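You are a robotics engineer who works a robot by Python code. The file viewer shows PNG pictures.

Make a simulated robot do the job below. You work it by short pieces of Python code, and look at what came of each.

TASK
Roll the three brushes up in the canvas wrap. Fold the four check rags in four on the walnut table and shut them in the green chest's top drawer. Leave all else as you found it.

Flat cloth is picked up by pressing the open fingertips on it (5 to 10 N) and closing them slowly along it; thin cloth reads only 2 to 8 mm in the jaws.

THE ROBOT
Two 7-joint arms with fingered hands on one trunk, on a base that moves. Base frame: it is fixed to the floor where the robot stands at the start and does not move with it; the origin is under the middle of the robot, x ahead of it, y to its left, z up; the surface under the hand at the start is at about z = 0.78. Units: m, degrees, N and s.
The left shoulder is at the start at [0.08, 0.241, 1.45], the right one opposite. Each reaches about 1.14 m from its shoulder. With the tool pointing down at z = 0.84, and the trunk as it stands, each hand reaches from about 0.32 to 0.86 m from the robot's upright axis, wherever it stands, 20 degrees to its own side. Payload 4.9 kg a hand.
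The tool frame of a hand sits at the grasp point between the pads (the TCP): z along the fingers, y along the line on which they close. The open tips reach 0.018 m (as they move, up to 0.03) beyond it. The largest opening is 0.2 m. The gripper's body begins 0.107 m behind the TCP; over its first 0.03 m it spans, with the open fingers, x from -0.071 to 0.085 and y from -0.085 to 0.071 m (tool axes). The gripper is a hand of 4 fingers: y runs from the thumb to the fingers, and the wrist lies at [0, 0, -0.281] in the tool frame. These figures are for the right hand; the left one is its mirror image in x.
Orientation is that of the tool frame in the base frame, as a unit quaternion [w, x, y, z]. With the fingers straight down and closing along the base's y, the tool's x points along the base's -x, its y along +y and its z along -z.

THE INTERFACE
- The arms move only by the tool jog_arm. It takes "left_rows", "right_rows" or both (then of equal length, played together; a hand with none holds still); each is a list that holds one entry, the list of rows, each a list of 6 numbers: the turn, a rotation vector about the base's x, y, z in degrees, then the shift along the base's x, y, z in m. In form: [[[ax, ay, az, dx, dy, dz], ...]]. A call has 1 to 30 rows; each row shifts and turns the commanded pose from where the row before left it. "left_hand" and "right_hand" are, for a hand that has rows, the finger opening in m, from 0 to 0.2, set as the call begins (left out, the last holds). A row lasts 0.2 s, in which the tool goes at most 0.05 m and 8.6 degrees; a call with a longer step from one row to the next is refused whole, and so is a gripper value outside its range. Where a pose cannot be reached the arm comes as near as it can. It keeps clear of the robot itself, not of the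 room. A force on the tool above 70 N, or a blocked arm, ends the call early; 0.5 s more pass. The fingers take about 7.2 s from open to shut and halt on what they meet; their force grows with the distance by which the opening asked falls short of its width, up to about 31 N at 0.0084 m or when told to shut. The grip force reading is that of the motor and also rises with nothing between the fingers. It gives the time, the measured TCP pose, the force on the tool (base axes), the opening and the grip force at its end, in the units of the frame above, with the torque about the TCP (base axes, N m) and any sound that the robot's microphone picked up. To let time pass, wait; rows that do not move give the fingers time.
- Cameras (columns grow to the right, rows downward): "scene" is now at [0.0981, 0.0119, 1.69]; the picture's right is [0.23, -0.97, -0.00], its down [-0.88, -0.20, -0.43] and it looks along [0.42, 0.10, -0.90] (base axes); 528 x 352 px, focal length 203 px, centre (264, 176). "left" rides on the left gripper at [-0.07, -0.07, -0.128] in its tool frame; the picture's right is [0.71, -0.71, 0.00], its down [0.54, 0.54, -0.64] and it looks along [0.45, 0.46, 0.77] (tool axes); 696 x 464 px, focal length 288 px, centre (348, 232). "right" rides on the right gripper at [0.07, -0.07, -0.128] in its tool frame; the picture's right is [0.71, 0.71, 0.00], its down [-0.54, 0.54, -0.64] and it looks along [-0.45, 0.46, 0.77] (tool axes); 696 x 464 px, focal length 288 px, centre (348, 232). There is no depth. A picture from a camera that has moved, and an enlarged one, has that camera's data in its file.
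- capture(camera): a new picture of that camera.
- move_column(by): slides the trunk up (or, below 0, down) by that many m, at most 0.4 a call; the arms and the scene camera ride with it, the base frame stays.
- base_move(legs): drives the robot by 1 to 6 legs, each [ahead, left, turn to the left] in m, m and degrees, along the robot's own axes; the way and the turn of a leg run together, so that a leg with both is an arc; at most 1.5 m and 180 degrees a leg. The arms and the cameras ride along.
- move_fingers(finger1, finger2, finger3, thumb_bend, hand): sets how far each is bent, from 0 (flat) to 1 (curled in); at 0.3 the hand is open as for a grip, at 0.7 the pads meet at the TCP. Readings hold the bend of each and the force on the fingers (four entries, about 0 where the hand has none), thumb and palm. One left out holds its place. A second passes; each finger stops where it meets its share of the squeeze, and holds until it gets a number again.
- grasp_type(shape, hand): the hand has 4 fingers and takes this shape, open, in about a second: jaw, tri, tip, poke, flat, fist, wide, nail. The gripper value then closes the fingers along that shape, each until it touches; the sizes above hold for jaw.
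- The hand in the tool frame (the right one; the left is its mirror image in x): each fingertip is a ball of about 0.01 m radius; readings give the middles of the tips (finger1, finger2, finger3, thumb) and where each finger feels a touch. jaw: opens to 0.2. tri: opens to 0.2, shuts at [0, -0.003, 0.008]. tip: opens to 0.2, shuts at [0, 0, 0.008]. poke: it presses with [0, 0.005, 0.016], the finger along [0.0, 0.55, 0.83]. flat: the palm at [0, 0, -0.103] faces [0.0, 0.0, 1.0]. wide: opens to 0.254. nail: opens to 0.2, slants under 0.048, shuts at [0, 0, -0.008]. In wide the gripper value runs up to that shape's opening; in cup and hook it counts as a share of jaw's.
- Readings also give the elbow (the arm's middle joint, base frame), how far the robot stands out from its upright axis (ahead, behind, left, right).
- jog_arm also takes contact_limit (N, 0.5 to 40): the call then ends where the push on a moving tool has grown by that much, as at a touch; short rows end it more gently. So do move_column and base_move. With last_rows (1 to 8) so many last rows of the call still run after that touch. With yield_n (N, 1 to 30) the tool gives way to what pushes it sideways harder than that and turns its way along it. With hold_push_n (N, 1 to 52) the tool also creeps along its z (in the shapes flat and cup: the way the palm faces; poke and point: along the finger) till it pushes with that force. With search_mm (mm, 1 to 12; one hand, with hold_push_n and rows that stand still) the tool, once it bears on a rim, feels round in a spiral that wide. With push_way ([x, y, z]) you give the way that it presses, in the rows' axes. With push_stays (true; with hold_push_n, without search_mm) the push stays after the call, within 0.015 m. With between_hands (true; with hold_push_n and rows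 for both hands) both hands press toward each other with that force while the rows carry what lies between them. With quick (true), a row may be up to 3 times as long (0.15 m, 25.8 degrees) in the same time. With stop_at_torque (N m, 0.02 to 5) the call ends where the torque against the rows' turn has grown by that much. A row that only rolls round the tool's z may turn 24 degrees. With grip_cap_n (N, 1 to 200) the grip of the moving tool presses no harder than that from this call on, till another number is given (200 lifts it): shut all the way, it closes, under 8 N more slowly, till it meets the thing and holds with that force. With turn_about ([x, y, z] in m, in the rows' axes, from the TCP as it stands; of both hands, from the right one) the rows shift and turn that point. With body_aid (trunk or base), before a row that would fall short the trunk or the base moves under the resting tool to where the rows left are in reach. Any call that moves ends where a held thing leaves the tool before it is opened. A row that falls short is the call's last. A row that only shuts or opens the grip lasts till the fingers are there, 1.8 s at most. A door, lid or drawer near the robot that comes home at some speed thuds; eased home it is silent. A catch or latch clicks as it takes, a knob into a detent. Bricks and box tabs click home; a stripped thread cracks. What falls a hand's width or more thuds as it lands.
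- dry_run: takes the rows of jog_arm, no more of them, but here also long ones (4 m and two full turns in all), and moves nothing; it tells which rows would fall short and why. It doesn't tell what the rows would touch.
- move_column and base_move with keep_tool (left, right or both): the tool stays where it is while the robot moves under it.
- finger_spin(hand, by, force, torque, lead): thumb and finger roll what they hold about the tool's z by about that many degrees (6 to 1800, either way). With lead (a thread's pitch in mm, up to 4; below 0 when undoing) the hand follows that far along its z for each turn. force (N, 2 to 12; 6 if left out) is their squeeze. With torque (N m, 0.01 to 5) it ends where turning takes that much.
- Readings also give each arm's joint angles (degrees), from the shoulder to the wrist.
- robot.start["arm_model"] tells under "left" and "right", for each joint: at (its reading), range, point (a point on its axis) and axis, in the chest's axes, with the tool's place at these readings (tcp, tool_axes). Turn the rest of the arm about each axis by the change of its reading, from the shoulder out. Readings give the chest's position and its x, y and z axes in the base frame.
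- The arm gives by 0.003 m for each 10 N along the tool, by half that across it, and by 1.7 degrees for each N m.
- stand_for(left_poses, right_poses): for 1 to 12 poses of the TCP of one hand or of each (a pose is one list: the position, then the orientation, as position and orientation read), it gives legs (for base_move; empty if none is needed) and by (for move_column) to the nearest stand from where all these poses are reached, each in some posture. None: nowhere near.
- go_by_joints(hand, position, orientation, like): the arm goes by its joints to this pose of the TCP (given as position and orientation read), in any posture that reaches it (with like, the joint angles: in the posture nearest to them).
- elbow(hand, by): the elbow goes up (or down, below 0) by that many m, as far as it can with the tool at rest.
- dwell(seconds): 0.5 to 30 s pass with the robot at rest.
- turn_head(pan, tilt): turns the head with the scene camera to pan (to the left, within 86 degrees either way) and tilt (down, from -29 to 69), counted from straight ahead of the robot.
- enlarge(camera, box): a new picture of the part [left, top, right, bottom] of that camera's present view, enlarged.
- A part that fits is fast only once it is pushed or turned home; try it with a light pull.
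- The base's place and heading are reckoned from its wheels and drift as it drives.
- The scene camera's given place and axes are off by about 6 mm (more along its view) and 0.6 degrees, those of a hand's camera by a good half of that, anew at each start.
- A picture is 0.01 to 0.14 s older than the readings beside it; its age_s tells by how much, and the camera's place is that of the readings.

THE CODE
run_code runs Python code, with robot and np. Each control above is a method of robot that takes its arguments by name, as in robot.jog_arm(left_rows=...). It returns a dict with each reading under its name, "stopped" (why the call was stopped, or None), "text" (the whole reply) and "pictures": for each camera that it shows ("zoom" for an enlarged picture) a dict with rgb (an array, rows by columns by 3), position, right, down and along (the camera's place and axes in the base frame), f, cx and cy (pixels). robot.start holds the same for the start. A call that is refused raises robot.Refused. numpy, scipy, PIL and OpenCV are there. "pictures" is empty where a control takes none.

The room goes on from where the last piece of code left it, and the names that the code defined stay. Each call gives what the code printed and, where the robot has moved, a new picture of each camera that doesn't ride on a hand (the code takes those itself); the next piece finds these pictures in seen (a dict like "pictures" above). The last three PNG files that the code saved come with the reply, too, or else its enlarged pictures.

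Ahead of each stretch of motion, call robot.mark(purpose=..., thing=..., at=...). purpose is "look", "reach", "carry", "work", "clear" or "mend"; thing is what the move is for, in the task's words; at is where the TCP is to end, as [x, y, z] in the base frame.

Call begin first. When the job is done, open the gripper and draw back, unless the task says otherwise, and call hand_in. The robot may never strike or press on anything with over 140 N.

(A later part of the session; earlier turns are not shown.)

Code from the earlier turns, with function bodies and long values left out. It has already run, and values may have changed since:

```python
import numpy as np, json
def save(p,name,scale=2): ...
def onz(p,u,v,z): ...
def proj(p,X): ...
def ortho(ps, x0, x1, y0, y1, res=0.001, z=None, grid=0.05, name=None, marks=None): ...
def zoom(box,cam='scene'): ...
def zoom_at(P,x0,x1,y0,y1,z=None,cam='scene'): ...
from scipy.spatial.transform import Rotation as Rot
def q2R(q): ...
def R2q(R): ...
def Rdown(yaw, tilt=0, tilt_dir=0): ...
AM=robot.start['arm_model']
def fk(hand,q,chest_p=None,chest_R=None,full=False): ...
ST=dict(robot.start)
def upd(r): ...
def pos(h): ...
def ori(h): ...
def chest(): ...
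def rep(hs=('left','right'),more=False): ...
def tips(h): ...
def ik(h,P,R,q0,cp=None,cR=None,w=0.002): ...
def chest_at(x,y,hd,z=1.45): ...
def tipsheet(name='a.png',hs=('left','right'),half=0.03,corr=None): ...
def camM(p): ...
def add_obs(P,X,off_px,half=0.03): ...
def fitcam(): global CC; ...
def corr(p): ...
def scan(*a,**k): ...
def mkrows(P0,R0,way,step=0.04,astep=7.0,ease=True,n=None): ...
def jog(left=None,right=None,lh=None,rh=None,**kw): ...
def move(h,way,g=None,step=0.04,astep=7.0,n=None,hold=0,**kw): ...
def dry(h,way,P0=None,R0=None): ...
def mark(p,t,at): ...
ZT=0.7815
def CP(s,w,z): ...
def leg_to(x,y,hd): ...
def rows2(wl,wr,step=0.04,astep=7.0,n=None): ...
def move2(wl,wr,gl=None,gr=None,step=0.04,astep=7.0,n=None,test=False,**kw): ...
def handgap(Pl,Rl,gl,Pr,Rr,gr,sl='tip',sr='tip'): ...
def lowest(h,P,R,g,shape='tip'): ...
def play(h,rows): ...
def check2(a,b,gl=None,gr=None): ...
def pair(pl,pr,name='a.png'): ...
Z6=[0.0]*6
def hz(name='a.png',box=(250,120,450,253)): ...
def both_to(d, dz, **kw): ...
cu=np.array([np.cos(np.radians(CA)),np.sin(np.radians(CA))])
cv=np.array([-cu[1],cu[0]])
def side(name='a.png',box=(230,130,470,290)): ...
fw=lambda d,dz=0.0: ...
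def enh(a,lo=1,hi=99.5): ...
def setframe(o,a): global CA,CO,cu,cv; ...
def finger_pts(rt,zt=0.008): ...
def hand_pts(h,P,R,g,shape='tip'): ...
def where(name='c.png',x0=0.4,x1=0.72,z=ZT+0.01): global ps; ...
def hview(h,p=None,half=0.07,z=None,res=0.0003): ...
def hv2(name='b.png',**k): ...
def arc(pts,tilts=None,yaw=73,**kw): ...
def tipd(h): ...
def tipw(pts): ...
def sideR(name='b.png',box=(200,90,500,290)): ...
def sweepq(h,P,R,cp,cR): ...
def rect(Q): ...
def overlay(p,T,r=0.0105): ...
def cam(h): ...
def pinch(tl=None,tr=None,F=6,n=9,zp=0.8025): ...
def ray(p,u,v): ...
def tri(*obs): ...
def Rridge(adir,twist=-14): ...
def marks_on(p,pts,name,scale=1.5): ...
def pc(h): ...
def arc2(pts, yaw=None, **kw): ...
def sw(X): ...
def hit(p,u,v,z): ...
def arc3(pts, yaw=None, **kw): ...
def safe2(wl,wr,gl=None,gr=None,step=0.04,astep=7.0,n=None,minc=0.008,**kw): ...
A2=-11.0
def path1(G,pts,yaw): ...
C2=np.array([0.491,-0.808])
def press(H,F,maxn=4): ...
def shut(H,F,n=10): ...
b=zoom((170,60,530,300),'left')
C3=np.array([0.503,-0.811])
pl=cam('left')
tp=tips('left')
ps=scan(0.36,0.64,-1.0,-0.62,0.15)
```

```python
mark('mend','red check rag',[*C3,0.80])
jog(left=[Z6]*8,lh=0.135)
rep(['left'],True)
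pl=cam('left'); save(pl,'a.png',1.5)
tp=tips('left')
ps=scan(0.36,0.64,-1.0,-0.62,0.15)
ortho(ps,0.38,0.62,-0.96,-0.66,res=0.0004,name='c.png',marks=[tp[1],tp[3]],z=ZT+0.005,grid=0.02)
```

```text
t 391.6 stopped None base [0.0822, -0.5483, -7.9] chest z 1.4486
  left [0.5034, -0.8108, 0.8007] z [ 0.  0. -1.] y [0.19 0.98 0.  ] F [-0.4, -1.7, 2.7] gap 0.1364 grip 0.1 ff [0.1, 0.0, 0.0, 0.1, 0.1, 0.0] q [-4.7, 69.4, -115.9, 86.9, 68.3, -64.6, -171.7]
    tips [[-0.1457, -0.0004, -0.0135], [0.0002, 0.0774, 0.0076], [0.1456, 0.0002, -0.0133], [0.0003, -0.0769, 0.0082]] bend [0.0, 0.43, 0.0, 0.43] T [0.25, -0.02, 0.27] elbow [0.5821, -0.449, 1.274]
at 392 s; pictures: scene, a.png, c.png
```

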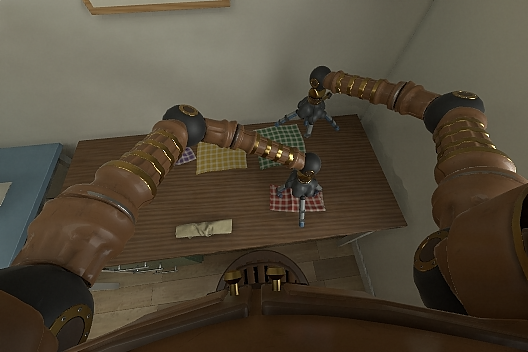

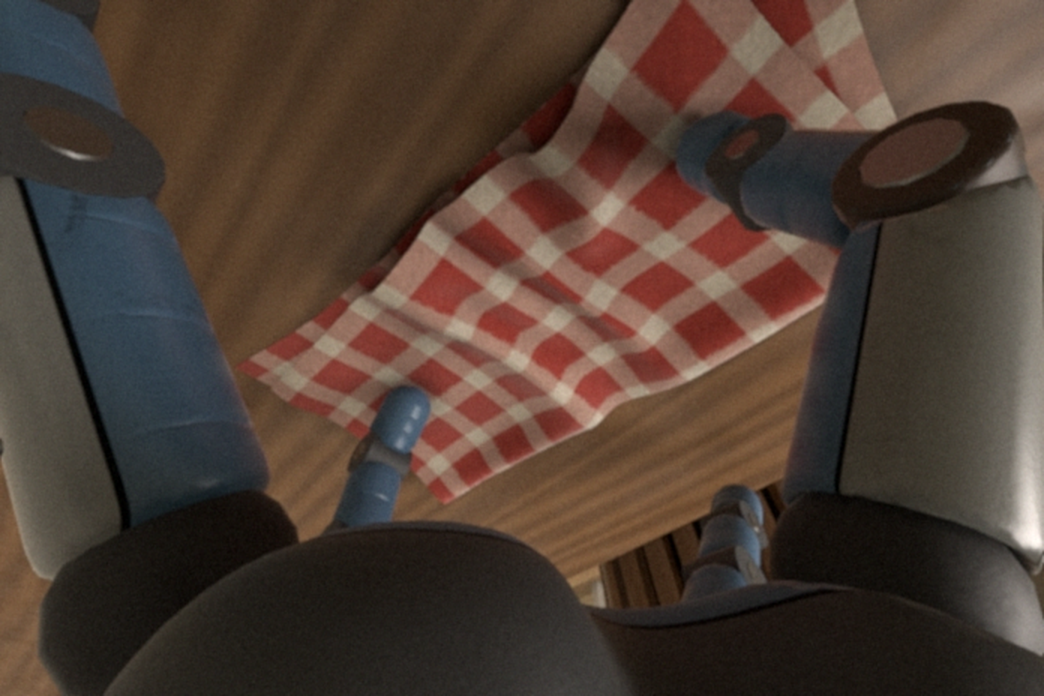

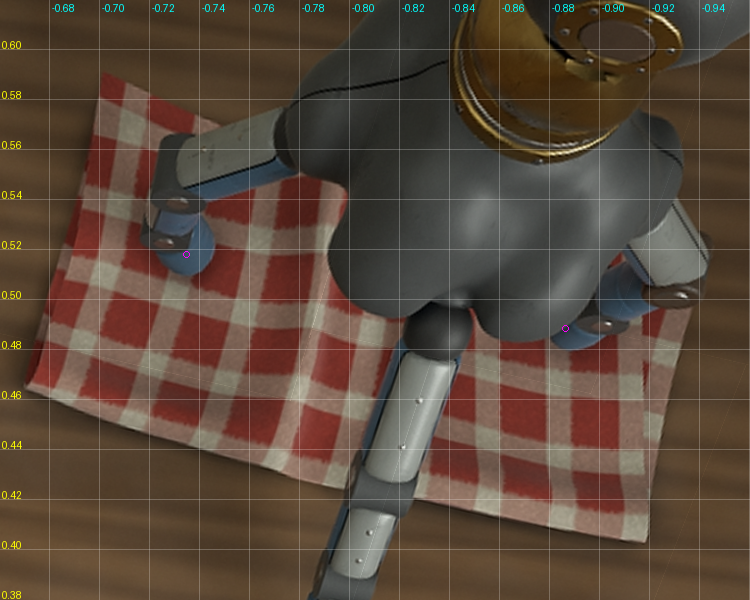

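```python
jog(left=[Z6]*6,lh=0.168)
rep(['left'],True)
pl=cam('left'); save(pl,'a.png',1.5)
tp=tips('left')
ps=scan(0.36,0.64,-1.0,-0.62,0.15)
ortho(ps,0.38,0.62,-0.96,-0.66,res=0.0004,name='c.png',marks=[tp[1],tp[3]],z=ZT+0.005,grid=0.02)
```

```text
t 393.6 stopped None base [0.0822, -0.5483, -7.9] chest z 1.4486
  left [0.5034, -0.8108, 0.8006] z [-0. -0. -1.] y [ 0.19  0.98 -0.  ] F [-0.1, -1.6, 2.0] gap 0.1689 grip 0.1 ff [0.1, 0.0, 0.0, 0.0, 0.0, 0.0] q [-4.7, 69.4, -115.9, 86.9, 68.2, -64.6, -171.7]
    tips [[-0.1457, -0.0004, -0.0135], [0.0006, 0.0938, 0.0083], [0.1456, 0.0002, -0.0133], [0.0004, -0.0945, 0.0082]] bend [0.0, 0.36, 0.0, 0.36] T [0.2, 0.05, 0.25] elbow [0.582, -0.448, 1.274]
at 394 s; pictures: scene, a.png, c.png
```

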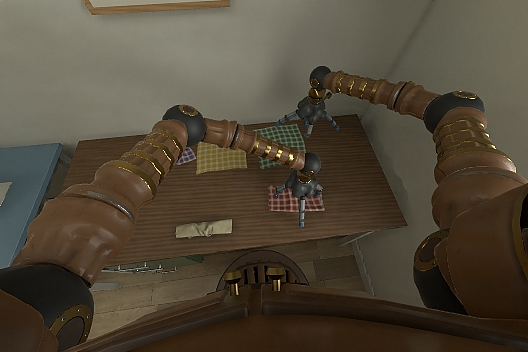

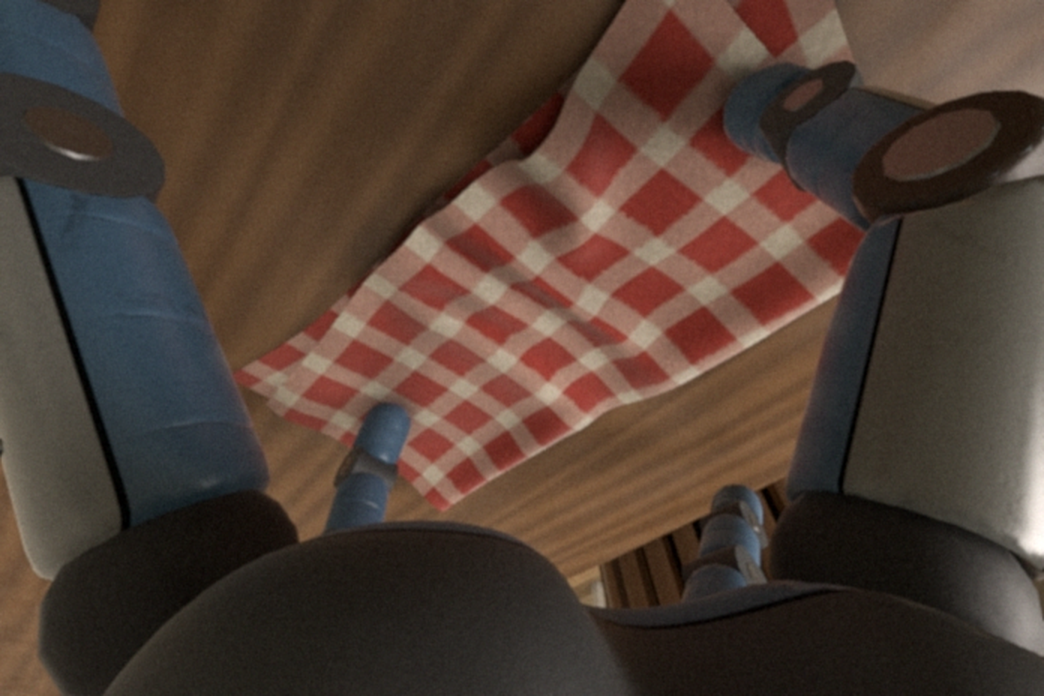

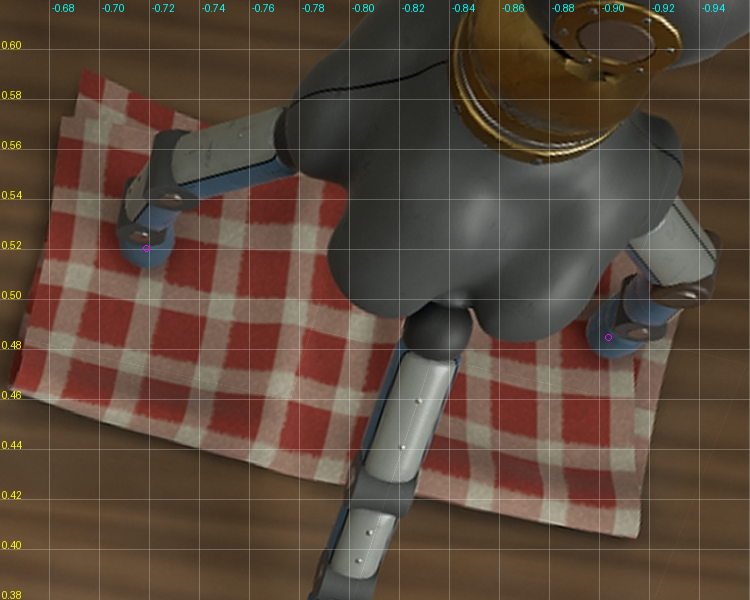

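```python
C3=np.array([0.515,-0.807])
mark('reach','red check rag',[*C3,0.80])
move('left',[(np.array([0.505,-0.81,0.822]),Rdown(A2))],n=3)
move('left',[(np.array([*C3,0.822]),Rdown(A2))],g=0.047,n=20)
print(ST['left_finger_gap'],tipd('left'))
move('left',[(np.array([*C3,0.8005]),Rdown(A2))],n=4)
press(['left'],8)
rep(['left'],True)
a=zoom((200,90,500,290),'left'); save(a,'a.png',1.2)
```

```text
0.0462 0.0675
pressed [('left', 0.7999, 10.6)] 0
t 402.6 stopped None base [0.0822, -0.5483, -7.9] chest z 1.4489
  left [0.5161, -0.8071, 0.7999] z [-0.  0. -1.] y [ 0.19  0.98 -0.  ] F [-0.1, -1.7, 10.6] gap 0.0468 grip 0.1 ff [0.0, 0.0, 0.0, 0.0, 0.1, 0.1] q [-6.1, 73.3, -120.2, 85.9, 72.8, -59.9, -171.8]
    tips [[-0.1457, -0.0004, -0.0135], [-0.0005, 0.0331, 0.0083], [0.1456, 0.0002, -0.0133], [0.0, -0.0338, 0.0084]] bend [0.0, 0.61, 0.0, 0.61] T [0.25, -0.03, 0.32] elbow [0.589, -0.459, 1.3]
at 403 s; pictures: scene, a.png
```

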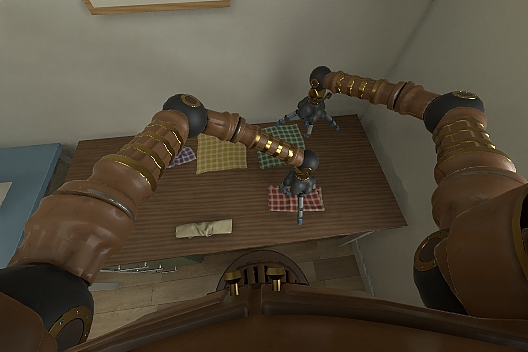

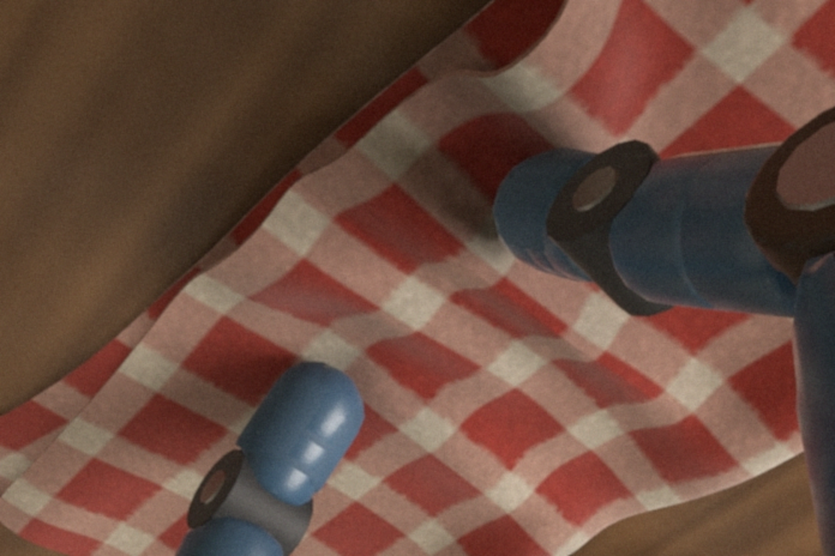

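```python
shut(['left'],8,n=9)
rep(['left'],True)
a=zoom((200,90,500,290),'left'); save(a,'a.png',1.2)
zs=zoom((260,165,350,225),'scene'); save(zs,'c.png',2)
```

```text
shut [('left', 0.7983, 10.4, 0.0199, 30.9)]
t 406.3 stopped None base [0.0822, -0.5483, -7.9] chest z 1.4488
  left [0.5161, -0.8065, 0.7983] z [-0.  0. -1.] y [0.19 0.98 0.  ] F [-0.5, -1.1, 10.4] gap 0.0068 grip 30.9 ff [0.0, 0.0, 0.0, 0.0, 0.0, 0.0] q [-6.2, 73.1, -120.2, 85.8, 72.7, -60.0, -171.8]
    tips [[-0.1153, -0.0005, 0.0061], [-0.0009, 0.0127, 0.0063], [0.1158, 0.0, 0.0061], [-0.0005, -0.0072, 0.0066]] bend [0.26, 0.7, 0.26, 0.71] T [0.49, 0.0, 0.3] elbow [0.589, -0.46, 1.299]
at 406 s; pictures: scene, a.png, c.png
```

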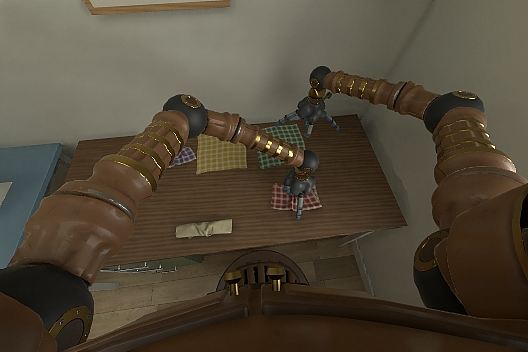

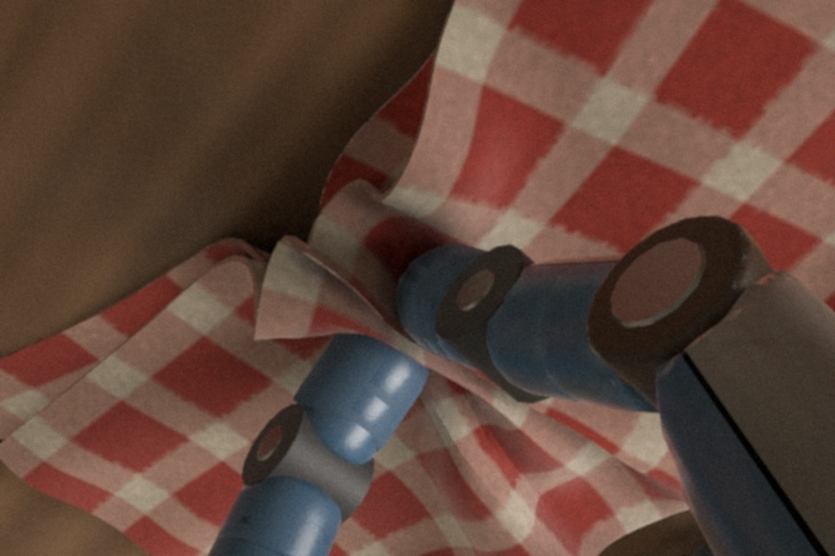

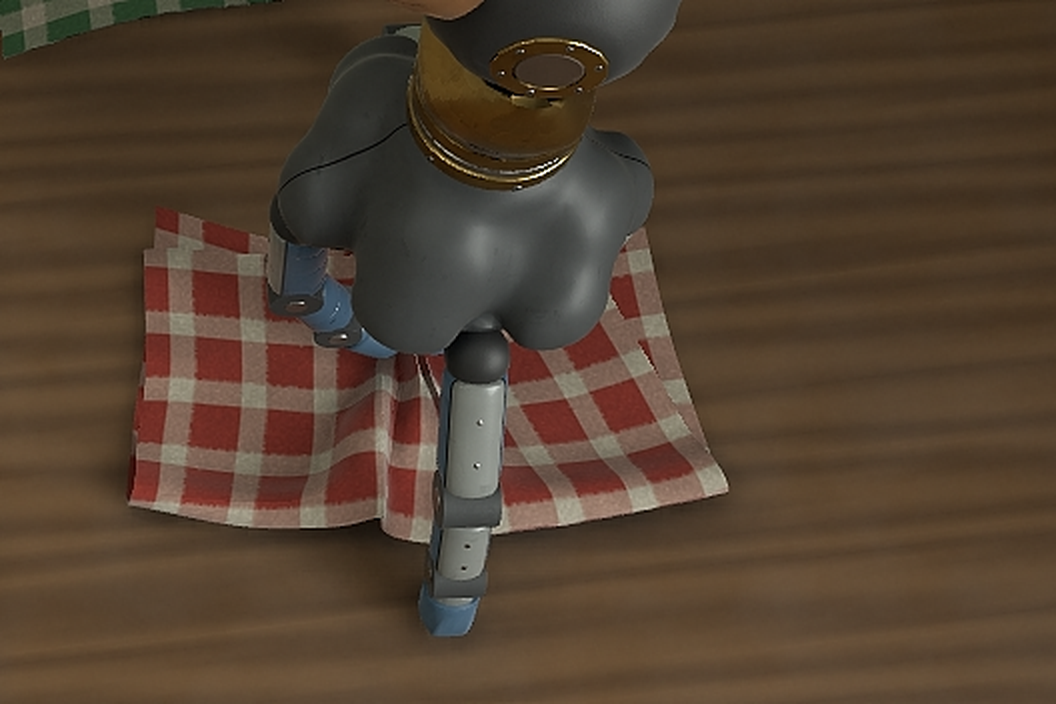

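```python
C3=pos('left')[:2].copy()
mark('work','red check rag',[*C3,0.935])
move('left',[(np.array([*C3,0.84]),Rdown(A2))],step=0.01)
rep(['left'],True); print(tipd('left'))
a=zoom((170,40,530,280),'left'); save(a,'a.png',1.2)
b=zoom((380,200,620,360),'right'); save(b,'b.png',1.2)
zs=zoom((260,165,350,225),'scene'); save(zs,'c.png',2)
```

```text
t 408.3 stopped None base [0.0822, -0.5483, -7.9] chest z 1.4494
  left [0.516, -0.807, 0.8374] z [-0.  0. -1.] y [0.19 0.98 0.  ] F [-1.5, -2.9, 1.1] gap 0.0065 grip 30.9 ff [0.1, 0.0, 0.0, 0.0, 0.0, 0.1] q [-5.0, 76.1, -118.6, 90.0, 74.1, -62.4, -170.5]
    tips [[-0.1153, -0.0005, 0.0061], [0.0005, 0.0123, 0.007], [0.1158, 0.0, 0.0061], [-0.0005, -0.0072, 0.0066]] bend [0.26, 0.7, 0.26, 0.71] T [0.36, -0.34, 0.2] elbow [0.599, -0.453, 1.323]
0.0195
at 408 s; pictures: scene, a.png, b.png, c.png
```

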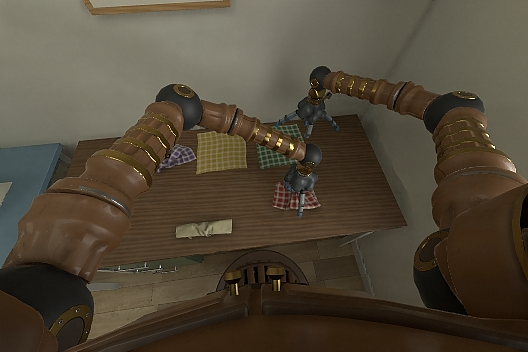

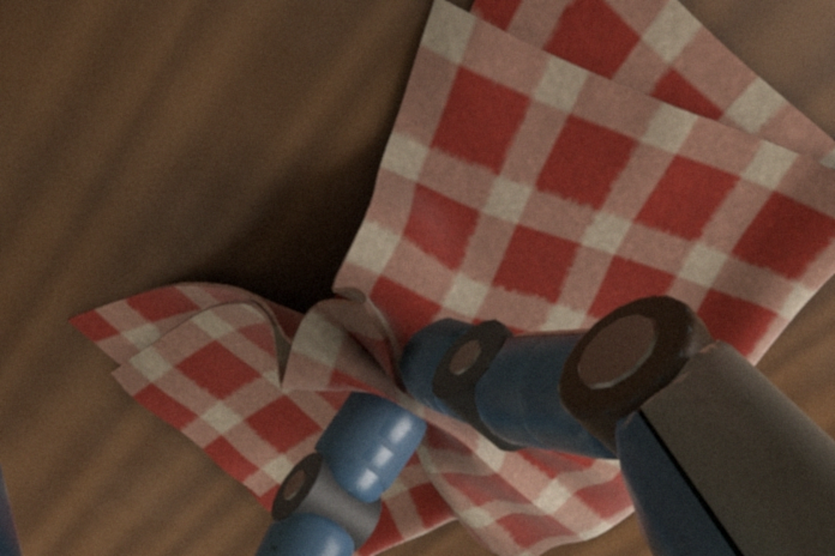

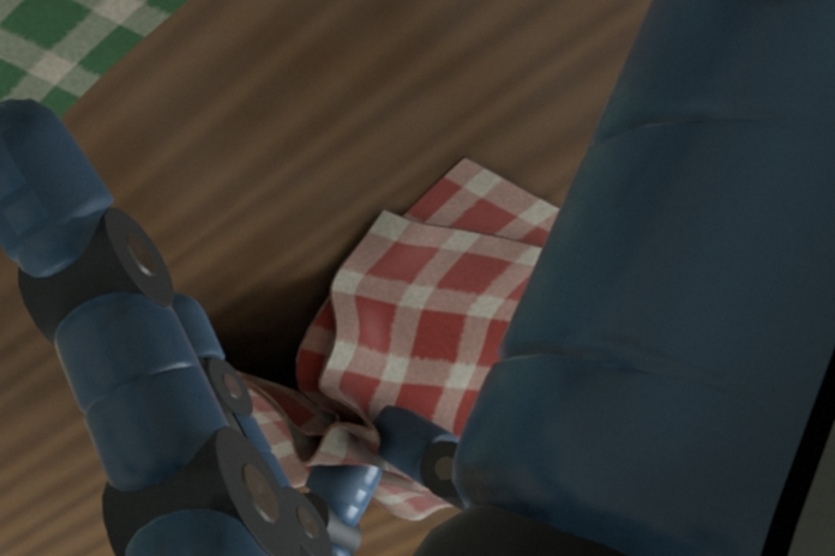

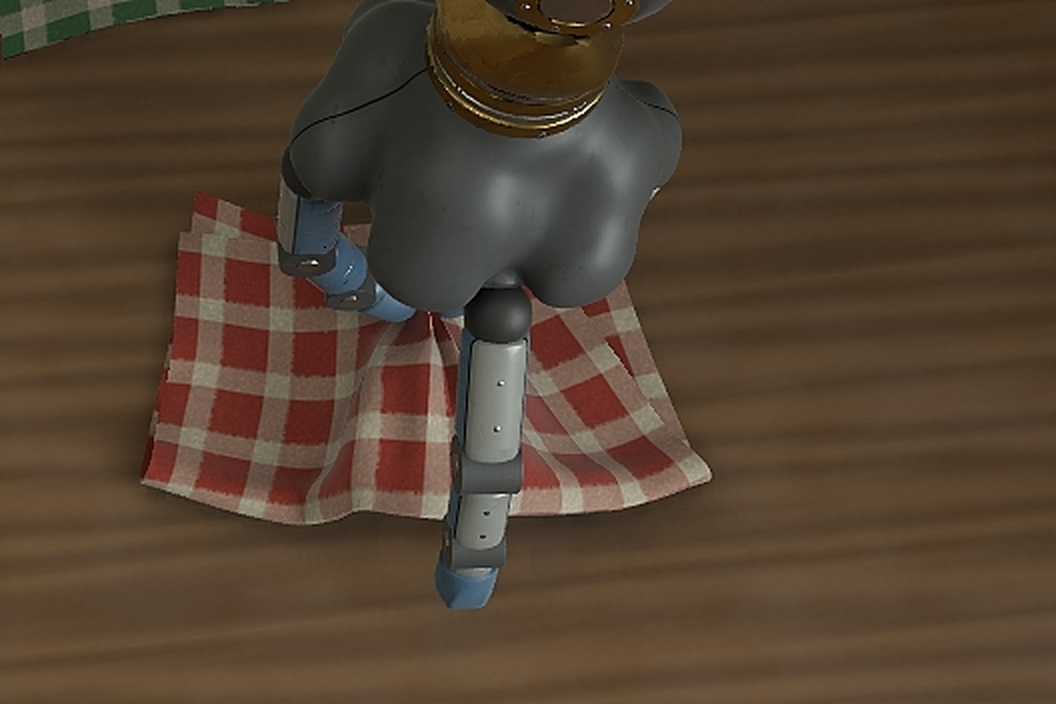

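```python
move('left',[(np.array([*C3,0.95]),Rdown(A2))],step=0.018)
rep(['left'],True); print(tipd('left'))
a=zoom((170,40,530,280),'left'); save(a,'a.png',1.2)
b=zoom((340,220,580,380),'right'); save(b,'b.png',1.2)
zs=zoom((260,155,350,215),'scene'); save(zs,'c.png',2)
```

```text
t 410.5 stopped None base [0.0822, -0.5483, -7.9] chest z 1.4487
  left [0.5163, -0.8059, 0.9509] z [-0.  0. -1.] y [0.19 0.98 0.  ] F [-0.8, -3.7, 1.7] gap 0.0065 grip 30.6 ff [0.0, 0.0, 0.0, 0.0, 0.1, 0.1] q [-2.0, 84.9, -113.0, 99.8, 80.3, -68.6, -168.3]
    tips [[-0.1153, -0.0005, 0.0061], [0.0005, 0.0123, 0.007], [0.1158, 0.0, 0.0061], [-0.0005, -0.0072, 0.0066]] bend [0.26, 0.7, 0.26, 0.71] T [0.55, -0.18, 0.19] elbow [0.6191, -0.436, 1.393]
0.0195
at 411 s; pictures: scene, a.png, b.png, c.png
```

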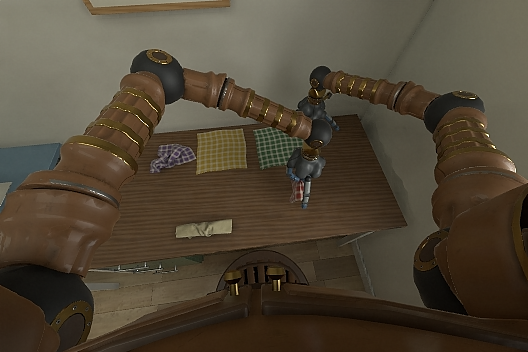

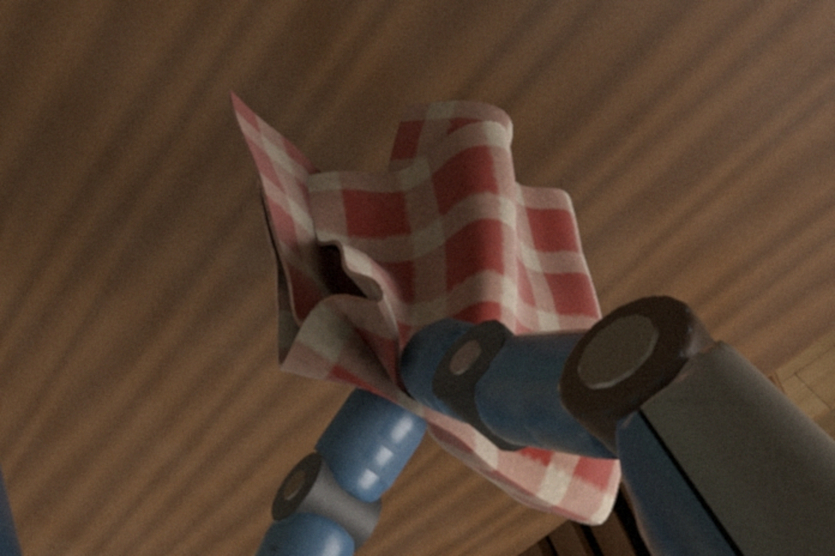

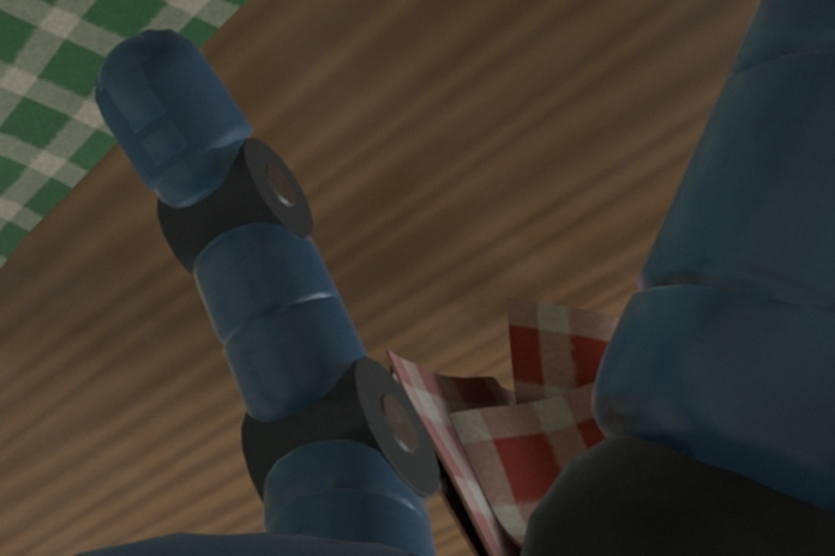

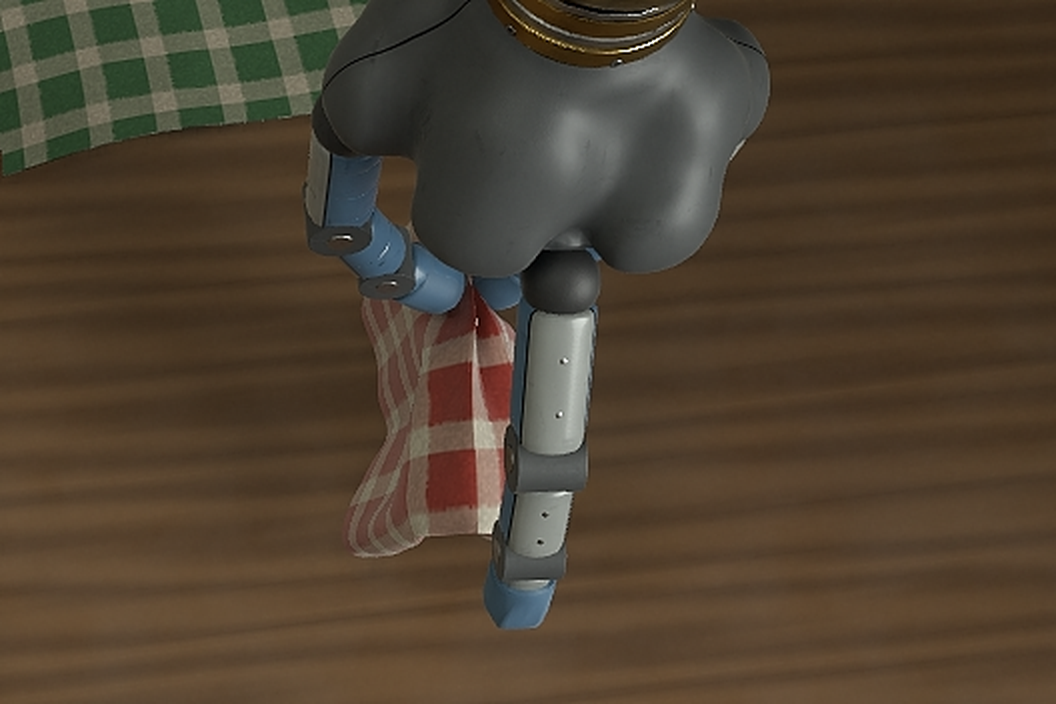

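```python
S=corr(zs)
def rel(X): return np.round([(X[:2]-C3)@cu,(X[:2]-C3)@cv,X[2]],3)
for nm,pa,pb in [('L inner',(233,92),(388,352)),('R inner',(402,122),(510,298)),('R outer',(312,175),(450,413))]:
    t_=tri((a,pa[0]/1.2,pa[1]/1.2),(b,pb[0]/1.2,pb[1]/1.2)); print(nm,rel(t_[0]),t_[1])
for nm,pa in [('R flute',(505,120)),('R tube end',(568,192)),('tube mid',(600,520))]:
    print(nm,[rel(hit(a,pa[0]/1.2,pa[1]/1.2,z)) for z in (0.80,0.82,0.85,0.88)])
for nm,pa in [('L tube',(352,548)),('tube mid',(478,533)),('L open',(362,300))]:
    print(nm,[rel(hit(S,pa[0]/2,pa[1]/2,z)) for z in (0.80,0.82,0.85,0.88)])
print(cu,cv)
```

```text
L inner [ 0.008 -0.074  0.845] [0.001, 0.001]
R inner [-0.018 -0.026  0.816] [0.0007, 0.0007]
R outer [ 0.009 -0.042  0.855] [0.0026, 0.0026]
R flute [array([-0.044,  0.005,  0.8  ]), array([-0.046, -0.001,  0.82 ]), array([-0.048, -0.009,  0.85 ]), array([-0.051, -0.017,  0.88 ])]
R tube end [array([-0.045,  0.044,  0.8  ]), array([-0.046,  0.036,  0.82 ]), array([-0.049,  0.024,  0.85 ]), array([-0.052,  0.011,  0.88 ])]
tube mid [array([0.059, 0.217, 0.8  ]), array([0.05 , 0.196, 0.82 ]), array([0.036, 0.165, 0.85 ]), array([0.022, 0.134, 0.88 ])]
L tube [array([0.03 , 0.045, 0.8  ]), array([0.033, 0.052, 0.82 ]), array([0.038, 0.063, 0.85 ]), array([0.042, 0.074, 0.88 ])]
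tube mid [array([-0.02,  0.04,  0.8 ]), array([-0.016,  0.048,  0.82 ]), array([-0.01 ,  0.059,  0.85 ]), array([-0.003,  0.07 ,  0.88 ])]
L open [array([ 0.016, -0.064,  0.8  ]), array([ 0.019, -0.054,  0.82 ]), array([ 0.024, -0.039,  0.85 ]), array([ 0.029, -0.025,  0.88 ])]
[0.190809   0.98162718] [-0.98162718  0.190809  ]
at 411 s; pictures: none, as the robot has not moved
```

```python
way=path1(C3,[(0.03,0.93,6),(0.065,0.905,13),(0.09,0.88,18)],A2)
print(dry('left',way+path1(C3,[(0.16,0.82,22)],A2))[:60])
mark('work','red check rag',[*(C3+cu*0.16),0.818])
move('left',way,step=0.014)
rep(['left']); print(tipd('left'))
a=zoom((170,20,560,280),'left'); save(a,'a.png',1.2)
b=zoom((300,200,540,360),'right'); save(b,'b.png',1.2)
zs=zoom((245,155,335,215),'scene'); save(zs,'c.png',2)
```

```text
every row is in reach
left fingertips at the last pose, as n
t 414.4 stopped None base [0.0822, -0.5483, -7.9] chest z 1.4496
  left [0.5331, -0.7186, 0.8788] z [-0.06 -0.31 -0.95] y [ 0.18  0.93 -0.32] F [-0.2, -1.7, 1.6] gap 0.0065 grip 30.9 ff [0.0, 0.0, 0.1, 0.1, 0.0, 0.1] q [20.1, 77.5, -121.9, 110.6, 61.9, -47.7, -171.8]
0.0184
at 414 s; pictures: scene, a.png, b.png, c.png
```

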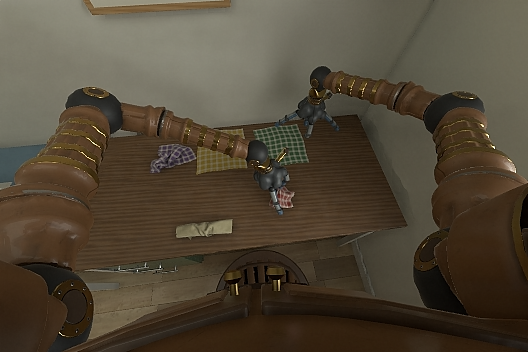

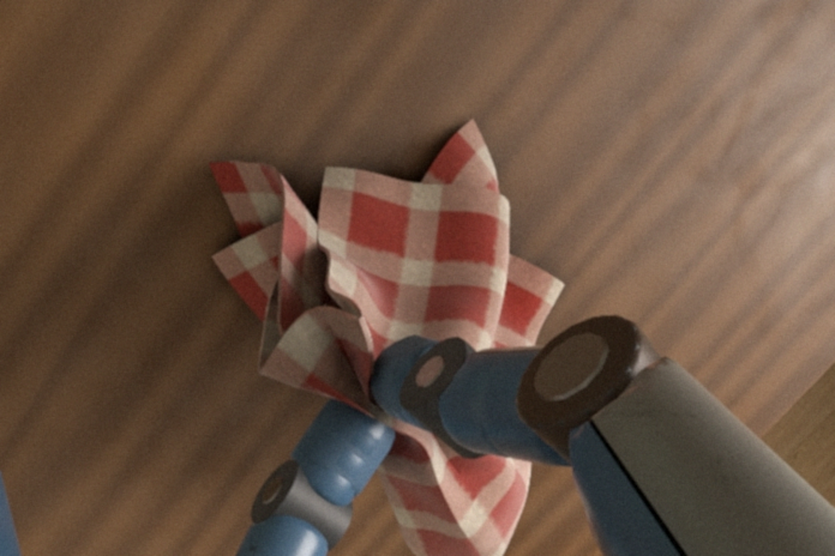

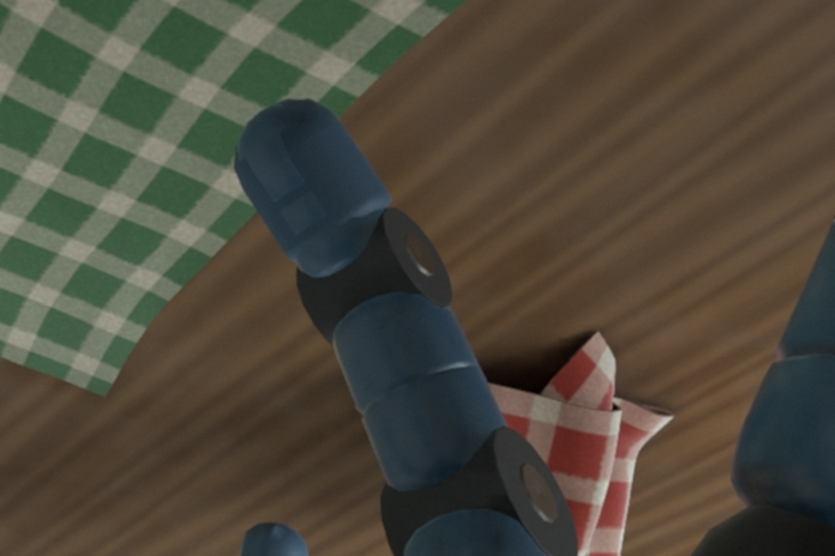

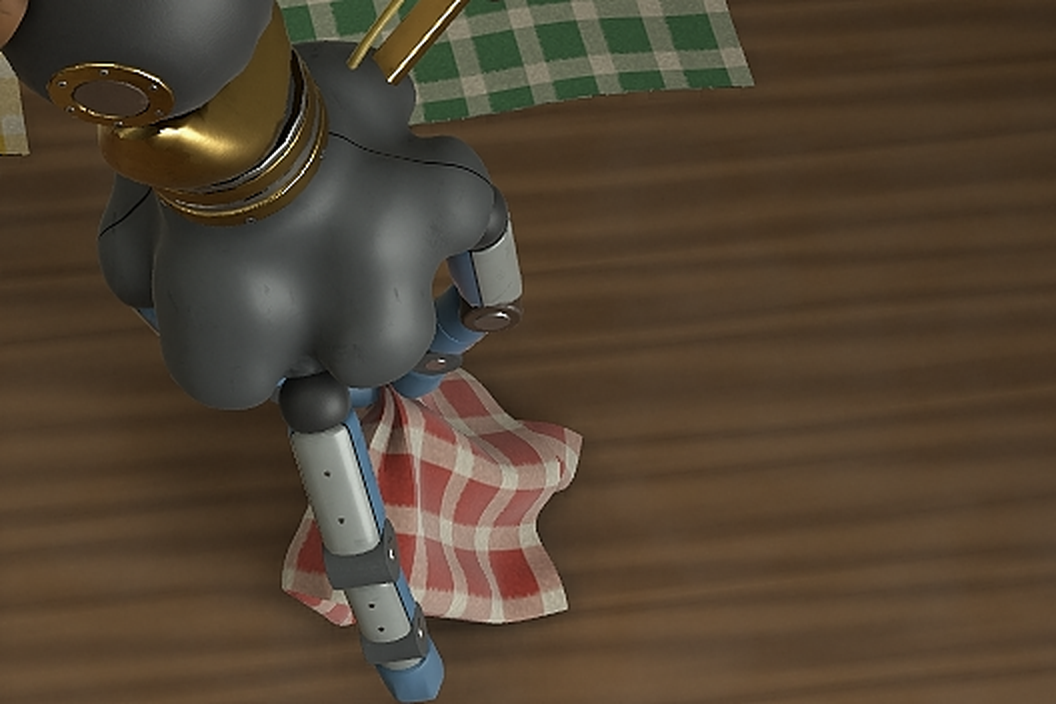

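```python
print(AM['left']['range'],AM['right']['range'])
for k in robot.start: 
    if k not in ('pictures','text','arm_model'): print(k, end=', ')
pl,pr=cam('left'),cam('right'); pair(pl,pr,'a.png')
z1=zoom((225,125,315,225),'scene'); save(z1,'b.png',2)
z2=zoom((285,55,355,145),'scene'); save(z2,'c.png',2)
```

```text
[[-107.0, 107.0], [-66.0, 124.0], [-147.0, 147.0], [2.0, 147.0], [-164.0, 164.0], [-115.0, 115.0], [-172.0, 172.0]] [[-107.0, 107.0], [-66.0, 124.0], [-147.0, 147.0], [2.0, 147.0], [-164.0, 164.0], [-115.0, 115.0], [-172.0, 172.0]]
stopped, clock, left_position, left_orientation, left_contact_force, left_wrist_torque, left_finger_gap, left_finger_force, left_shape, left_bend, left_finger forces, left_fingertips, left_joint angles, left_elbow, right_position, right_orientation, right_contact_force, right_wrist_torque, right_finger_gap, right_finger_force, right_shape, right_bend, right_finger forces, right_fingertips, right_joint angles, right_elbow, trunk travel left (down, up), robot x, y, heading, stands out, chest position, chest axes, head pan, tilt,
at 414 s; pictures: a.png, b.png, c.png
```

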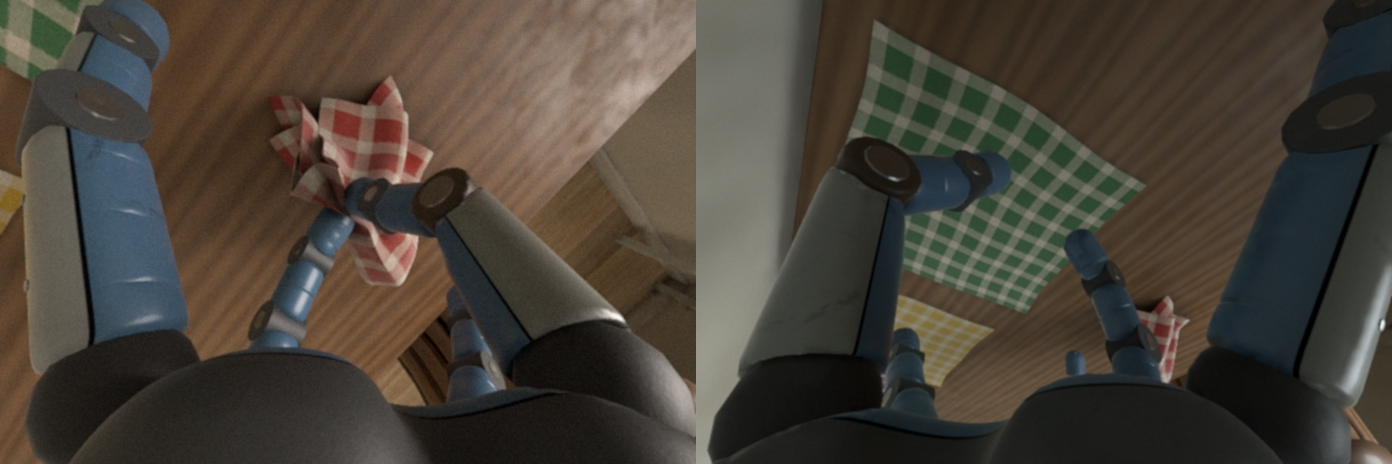

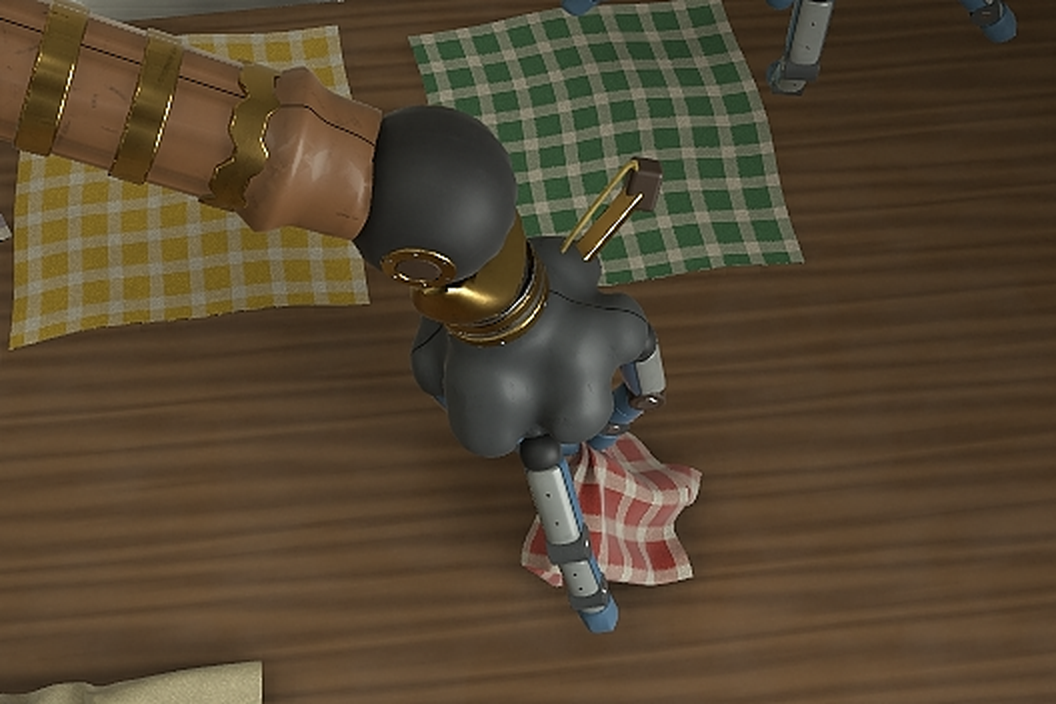

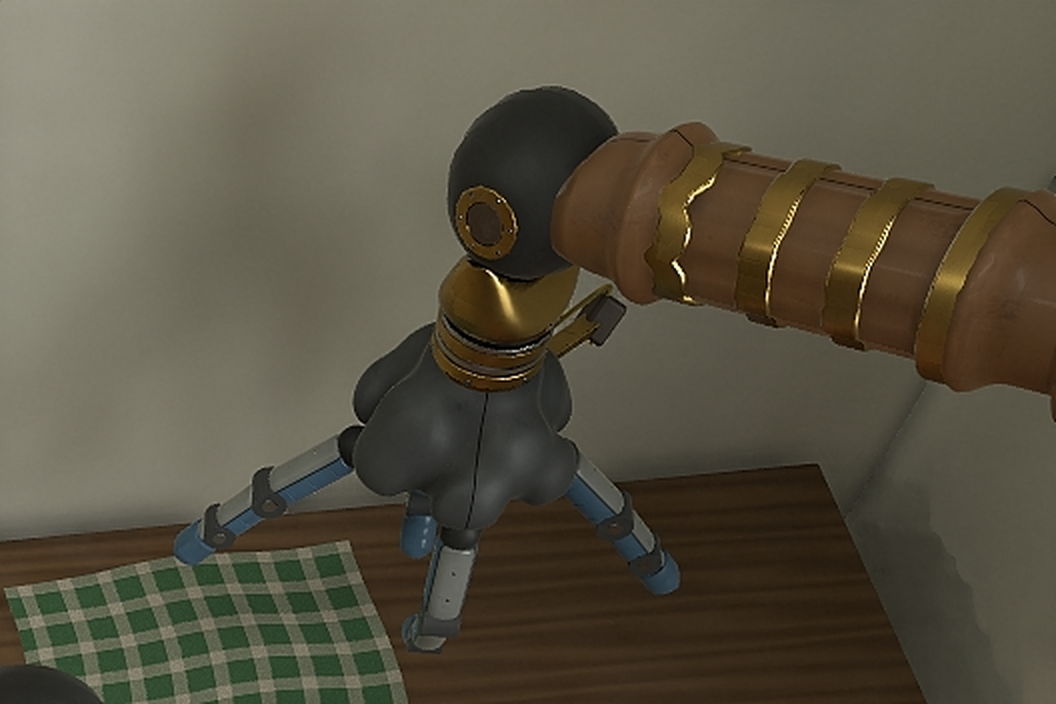

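```python
for r_ in (0.01,0.03,0.04,0.06,0.11): print(r_,np.round(finger_pts(r_),3).tolist())
from functools import lru_cache
@lru_cache(None)
def _hp(h,rs):
    pts=[]; sx=1 if h=='right' else -1
    def seg(a,b,r,n=6):
        for u in np.linspace(0,1,n): pts.append(np.append(np.array(a)*(1-u)+np.array(b)*u,r))
    for d,r_ in zip(([sx,0],[0,1],[-sx,0],[0,-1]),rs):   # finger1, finger2, finger3, thumb
        d=np.array(d,float); f=lambda p:[d[0]*p[0],d[1]*p[0],p[1]]
        J=finger_pts(0.146,-0.013) if r_>0.14 else (finger_pts(0.115,0.006) if r_>0.112 else finger_pts(r_))
        seg(f(J[0]),f(J[1]),0.0125,8); seg(f(J[1]),f(J[2]),0.012,5); seg(f(J[2]),f(J[3]),0.01,3)
        pts.append(np.array([d[0]*0.05,d[1]*0.05,-0.125,0.024]))
    for a in np.arange(8)*np.pi/4: pts.append(np.array([0.04*np.cos(a),0.04*np.sin(a),-0.135,0.027]))
    seg([0,0,-0.14],[0,0,-0.281],0.05,5); pts.append(np.array([sx*0.07,-0.07,-0.128,0.02])); pts.append(np.array([sx*0.05,-0.05,-0.15,0.015]))
    return np.array(pts)
def HP(h,P,R,rs):
    p=_hp(h,tuple(rs)).copy(); p[:,:3]=R.apply(p[:,:3])+P; return p
def gap2(a,b): return (np.linalg.norm(a[:,None,:3]-b[None,:,:3],axis=2)-a[:,None,3]-b[None,:,3]).min()
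def Rhold(h,ca,out,tw,lean=0):
    # ridge along ca+90; out: wrist tilted outward; tw: twist about the tool's z; lean: wrist ahead along ca
    R=Rdown(ca+90+tw)
    u=np.array([np.cos(np.radians(ca)),np.sin(np.radians(ca)),0]); v=np.array([-u[1],u[0],0])
    R=Rot.from_rotvec(u*np.radians(-out if h=='left' else out))*R
    return Rot.from_rotvec(v*np.radians(lean))*R
res=[]
for d in (0.075,0.085):
 for rs_ in (0.03,0.04,0.05,0.115):
  for al in (20,25,30,35):
   best=None
   for tl in (-45,-30,-15,0,15,30,45):
    for tr in (-45,-30,-15,0,15,30,45):
     Rl,Rr=Rhold('left',0,al,tl),Rhold('right',0,al,tr)
     Pl=np.array([0,d/2,0])-Rl.apply([0,0,.008]); Pr=np.array([0,-d/2,0])-Rr.apply([0,0,.008])
     g=min(gap2(HP('left',Pl,Rl,(rs_,q,rs_,q)),HP('right',Pr,Rr,(rs_,q,rs_,q))) for q in (0.01,0.03))
     A=HP('left',Pl,Rl,(rs_,0.03,rs_,0.03)); low=(A[:,2]-A[:,3]).min()
     if max(abs(tl),abs(tr))<=30 and (best is None or g>best[0]): best=(round(g,3),tl,tr,round(low,3))
   print(d,rs_,al,best)
```

```text
0.01 [[0.058, -0.11], [0.047, -0.043], [0.028, -0.008], [0.01, 0.008]]
0.03 [[0.058, -0.11], [0.066, -0.042], [0.049, -0.006], [0.03, 0.008]]
0.04 [[0.058, -0.11], [0.073, -0.044], [0.059, -0.006], [0.04, 0.008]]
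0.06 [[0.058, -0.11], [0.085, -0.048], [0.077, -0.008], [0.06, 0.008]]
0.11 [[0.058, -0.11], [0.096, -0.054], [0.109, -0.016], [0.11, 0.008]]
0.075 0.03 20 (np.float64(0.007), 30, 15, np.float64(-0.019))
0.075 0.03 25 (np.float64(0.012), -30, -15, np.float64(-0.021))
0.075 0.03 30 (np.float64(0.015), -30, -15, np.float64(-0.023))
0.075 0.03 35 (np.float64(0.017), 30, 30, np.float64(-0.025))
0.075 0.04 20 (np.float64(0.001), -30, 0, np.float64(-0.022))
0.075 0.04 25 (np.float64(0.005), 30, 15, np.float64(-0.025))
0.075 0.04 30 (np.float64(0.011), 30, 15, np.float64(-0.027))
0.075 0.04 35 (np.float64(0.014), -30, -15, np.float64(-0.03))
0.075 0.05 20 (np.float64(0.007), -30, 0, np.float64(-0.025))
0.075 0.05 25 (np.float64(0.008), -15, -15, np.float64(-0.03))
0.075 0.05 30 (np.float64(0.007), 15, 15, np.float64(-0.034))
0.075 0.05 35 (np.float64(0.013), -30, -15, np.float64(-0.035))
0.075 0.115 20 (np.float64(-0.004), -15, -15, np.float64(-0.046))
0.075 0.115 25 (np.float64(-0.004), -15, -15, np.float64(-0.055))
0.075 0.115 30 (np.float64(-0.002), -15, 0, np.float64(-0.064))
0.075 0.115 35 (np.float64(0.008), -30, 0, np.float64(-0.065))
0.085 0.03 20 (np.float64(0.015), -30, -15, np.float64(-0.019))
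0.085 0.03 25 (np.float64(0.017), -30, -30, np.float64(-0.021))
0.085 0.03 30 (np.float64(0.021), 30, 30, np.float64(-0.023))
0.085 0.03 35 (np.float64(0.026), 30, 30, np.float64(-0.025))
0.085 0.04 20 (np.float64(0.008), 30, 15, np.float64(-0.022))
0.085 0.04 25 (np.float64(0.014), -30, -15, np.float64(-0.025))
0.085 0.04 30 (np.float64(0.017), 30, 15, np.float64(-0.027))
0.085 0.04 35 (np.float64(0.02), -30, -30, np.float64(-0.03))
0.085 0.05 20 (np.float64(0.007), -15, -15, np.float64(-0.027))
0.085 0.05 25 (np.float64(0.008), -30, -15, np.float64(-0.028))
0.085 0.05 30 (np.float64(0.015), -30, -15, np.float64(-0.032))
0.085 0.05 35 (np.float64(0.019), 30, 15, np.float64(-0.035))
0.085 0.115 20 (np.float64(-0.007), 15, 15, np.float64(-0.046))
0.085 0.115 25 (np.float64(-0.005), -15, 0, np.float64(-0.055))
0.085 0.115 30 (np.float64(0.004), 30, 0, np.float64(-0.058))
0.085 0.115 35 (np.float64(0.016), -30, 0, np.float64(-0.065))
at 414 s; pictures: none, as the robot has not moved
```

```python
mark('reach','red check rag',[0.50,-0.80,0.93])
r=upd(robot.move_fingers(finger1=0.58,finger3=0.58,hand='right'))
rep(['right'],True); print(ST['right_shape'])
```

```text
t 415.7 stopped None base [0.0822, -0.5483, -7.9] chest z 1.4496
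  right [0.7898, -0.9301, 0.9097] z [ 0.01  0.   -1.  ] y [-0.96  0.3  -0.01] F [-0.5, 0.2, 0.0] gap 0.0846 grip 0.0 ff [0.0, 0.0, 0.1, 0.0, 0.0, 0.1] q [42.2, 74.6, -104.3, 78.4, 76.8, -72.8, -130.6]
    tips [[0.0932, 0.0005, 0.0131], [0.0002, 0.0354, 0.008], [-0.0924, 0.0, 0.0135], [0.0003, -0.0352, 0.0086]] bend [0.36, 0.6, 0.36, 0.6] T [-0.28, -0.28, 0.04] elbow [0.428, -1.103, 1.322]
fingers
at 416 s; pictures: scene
```

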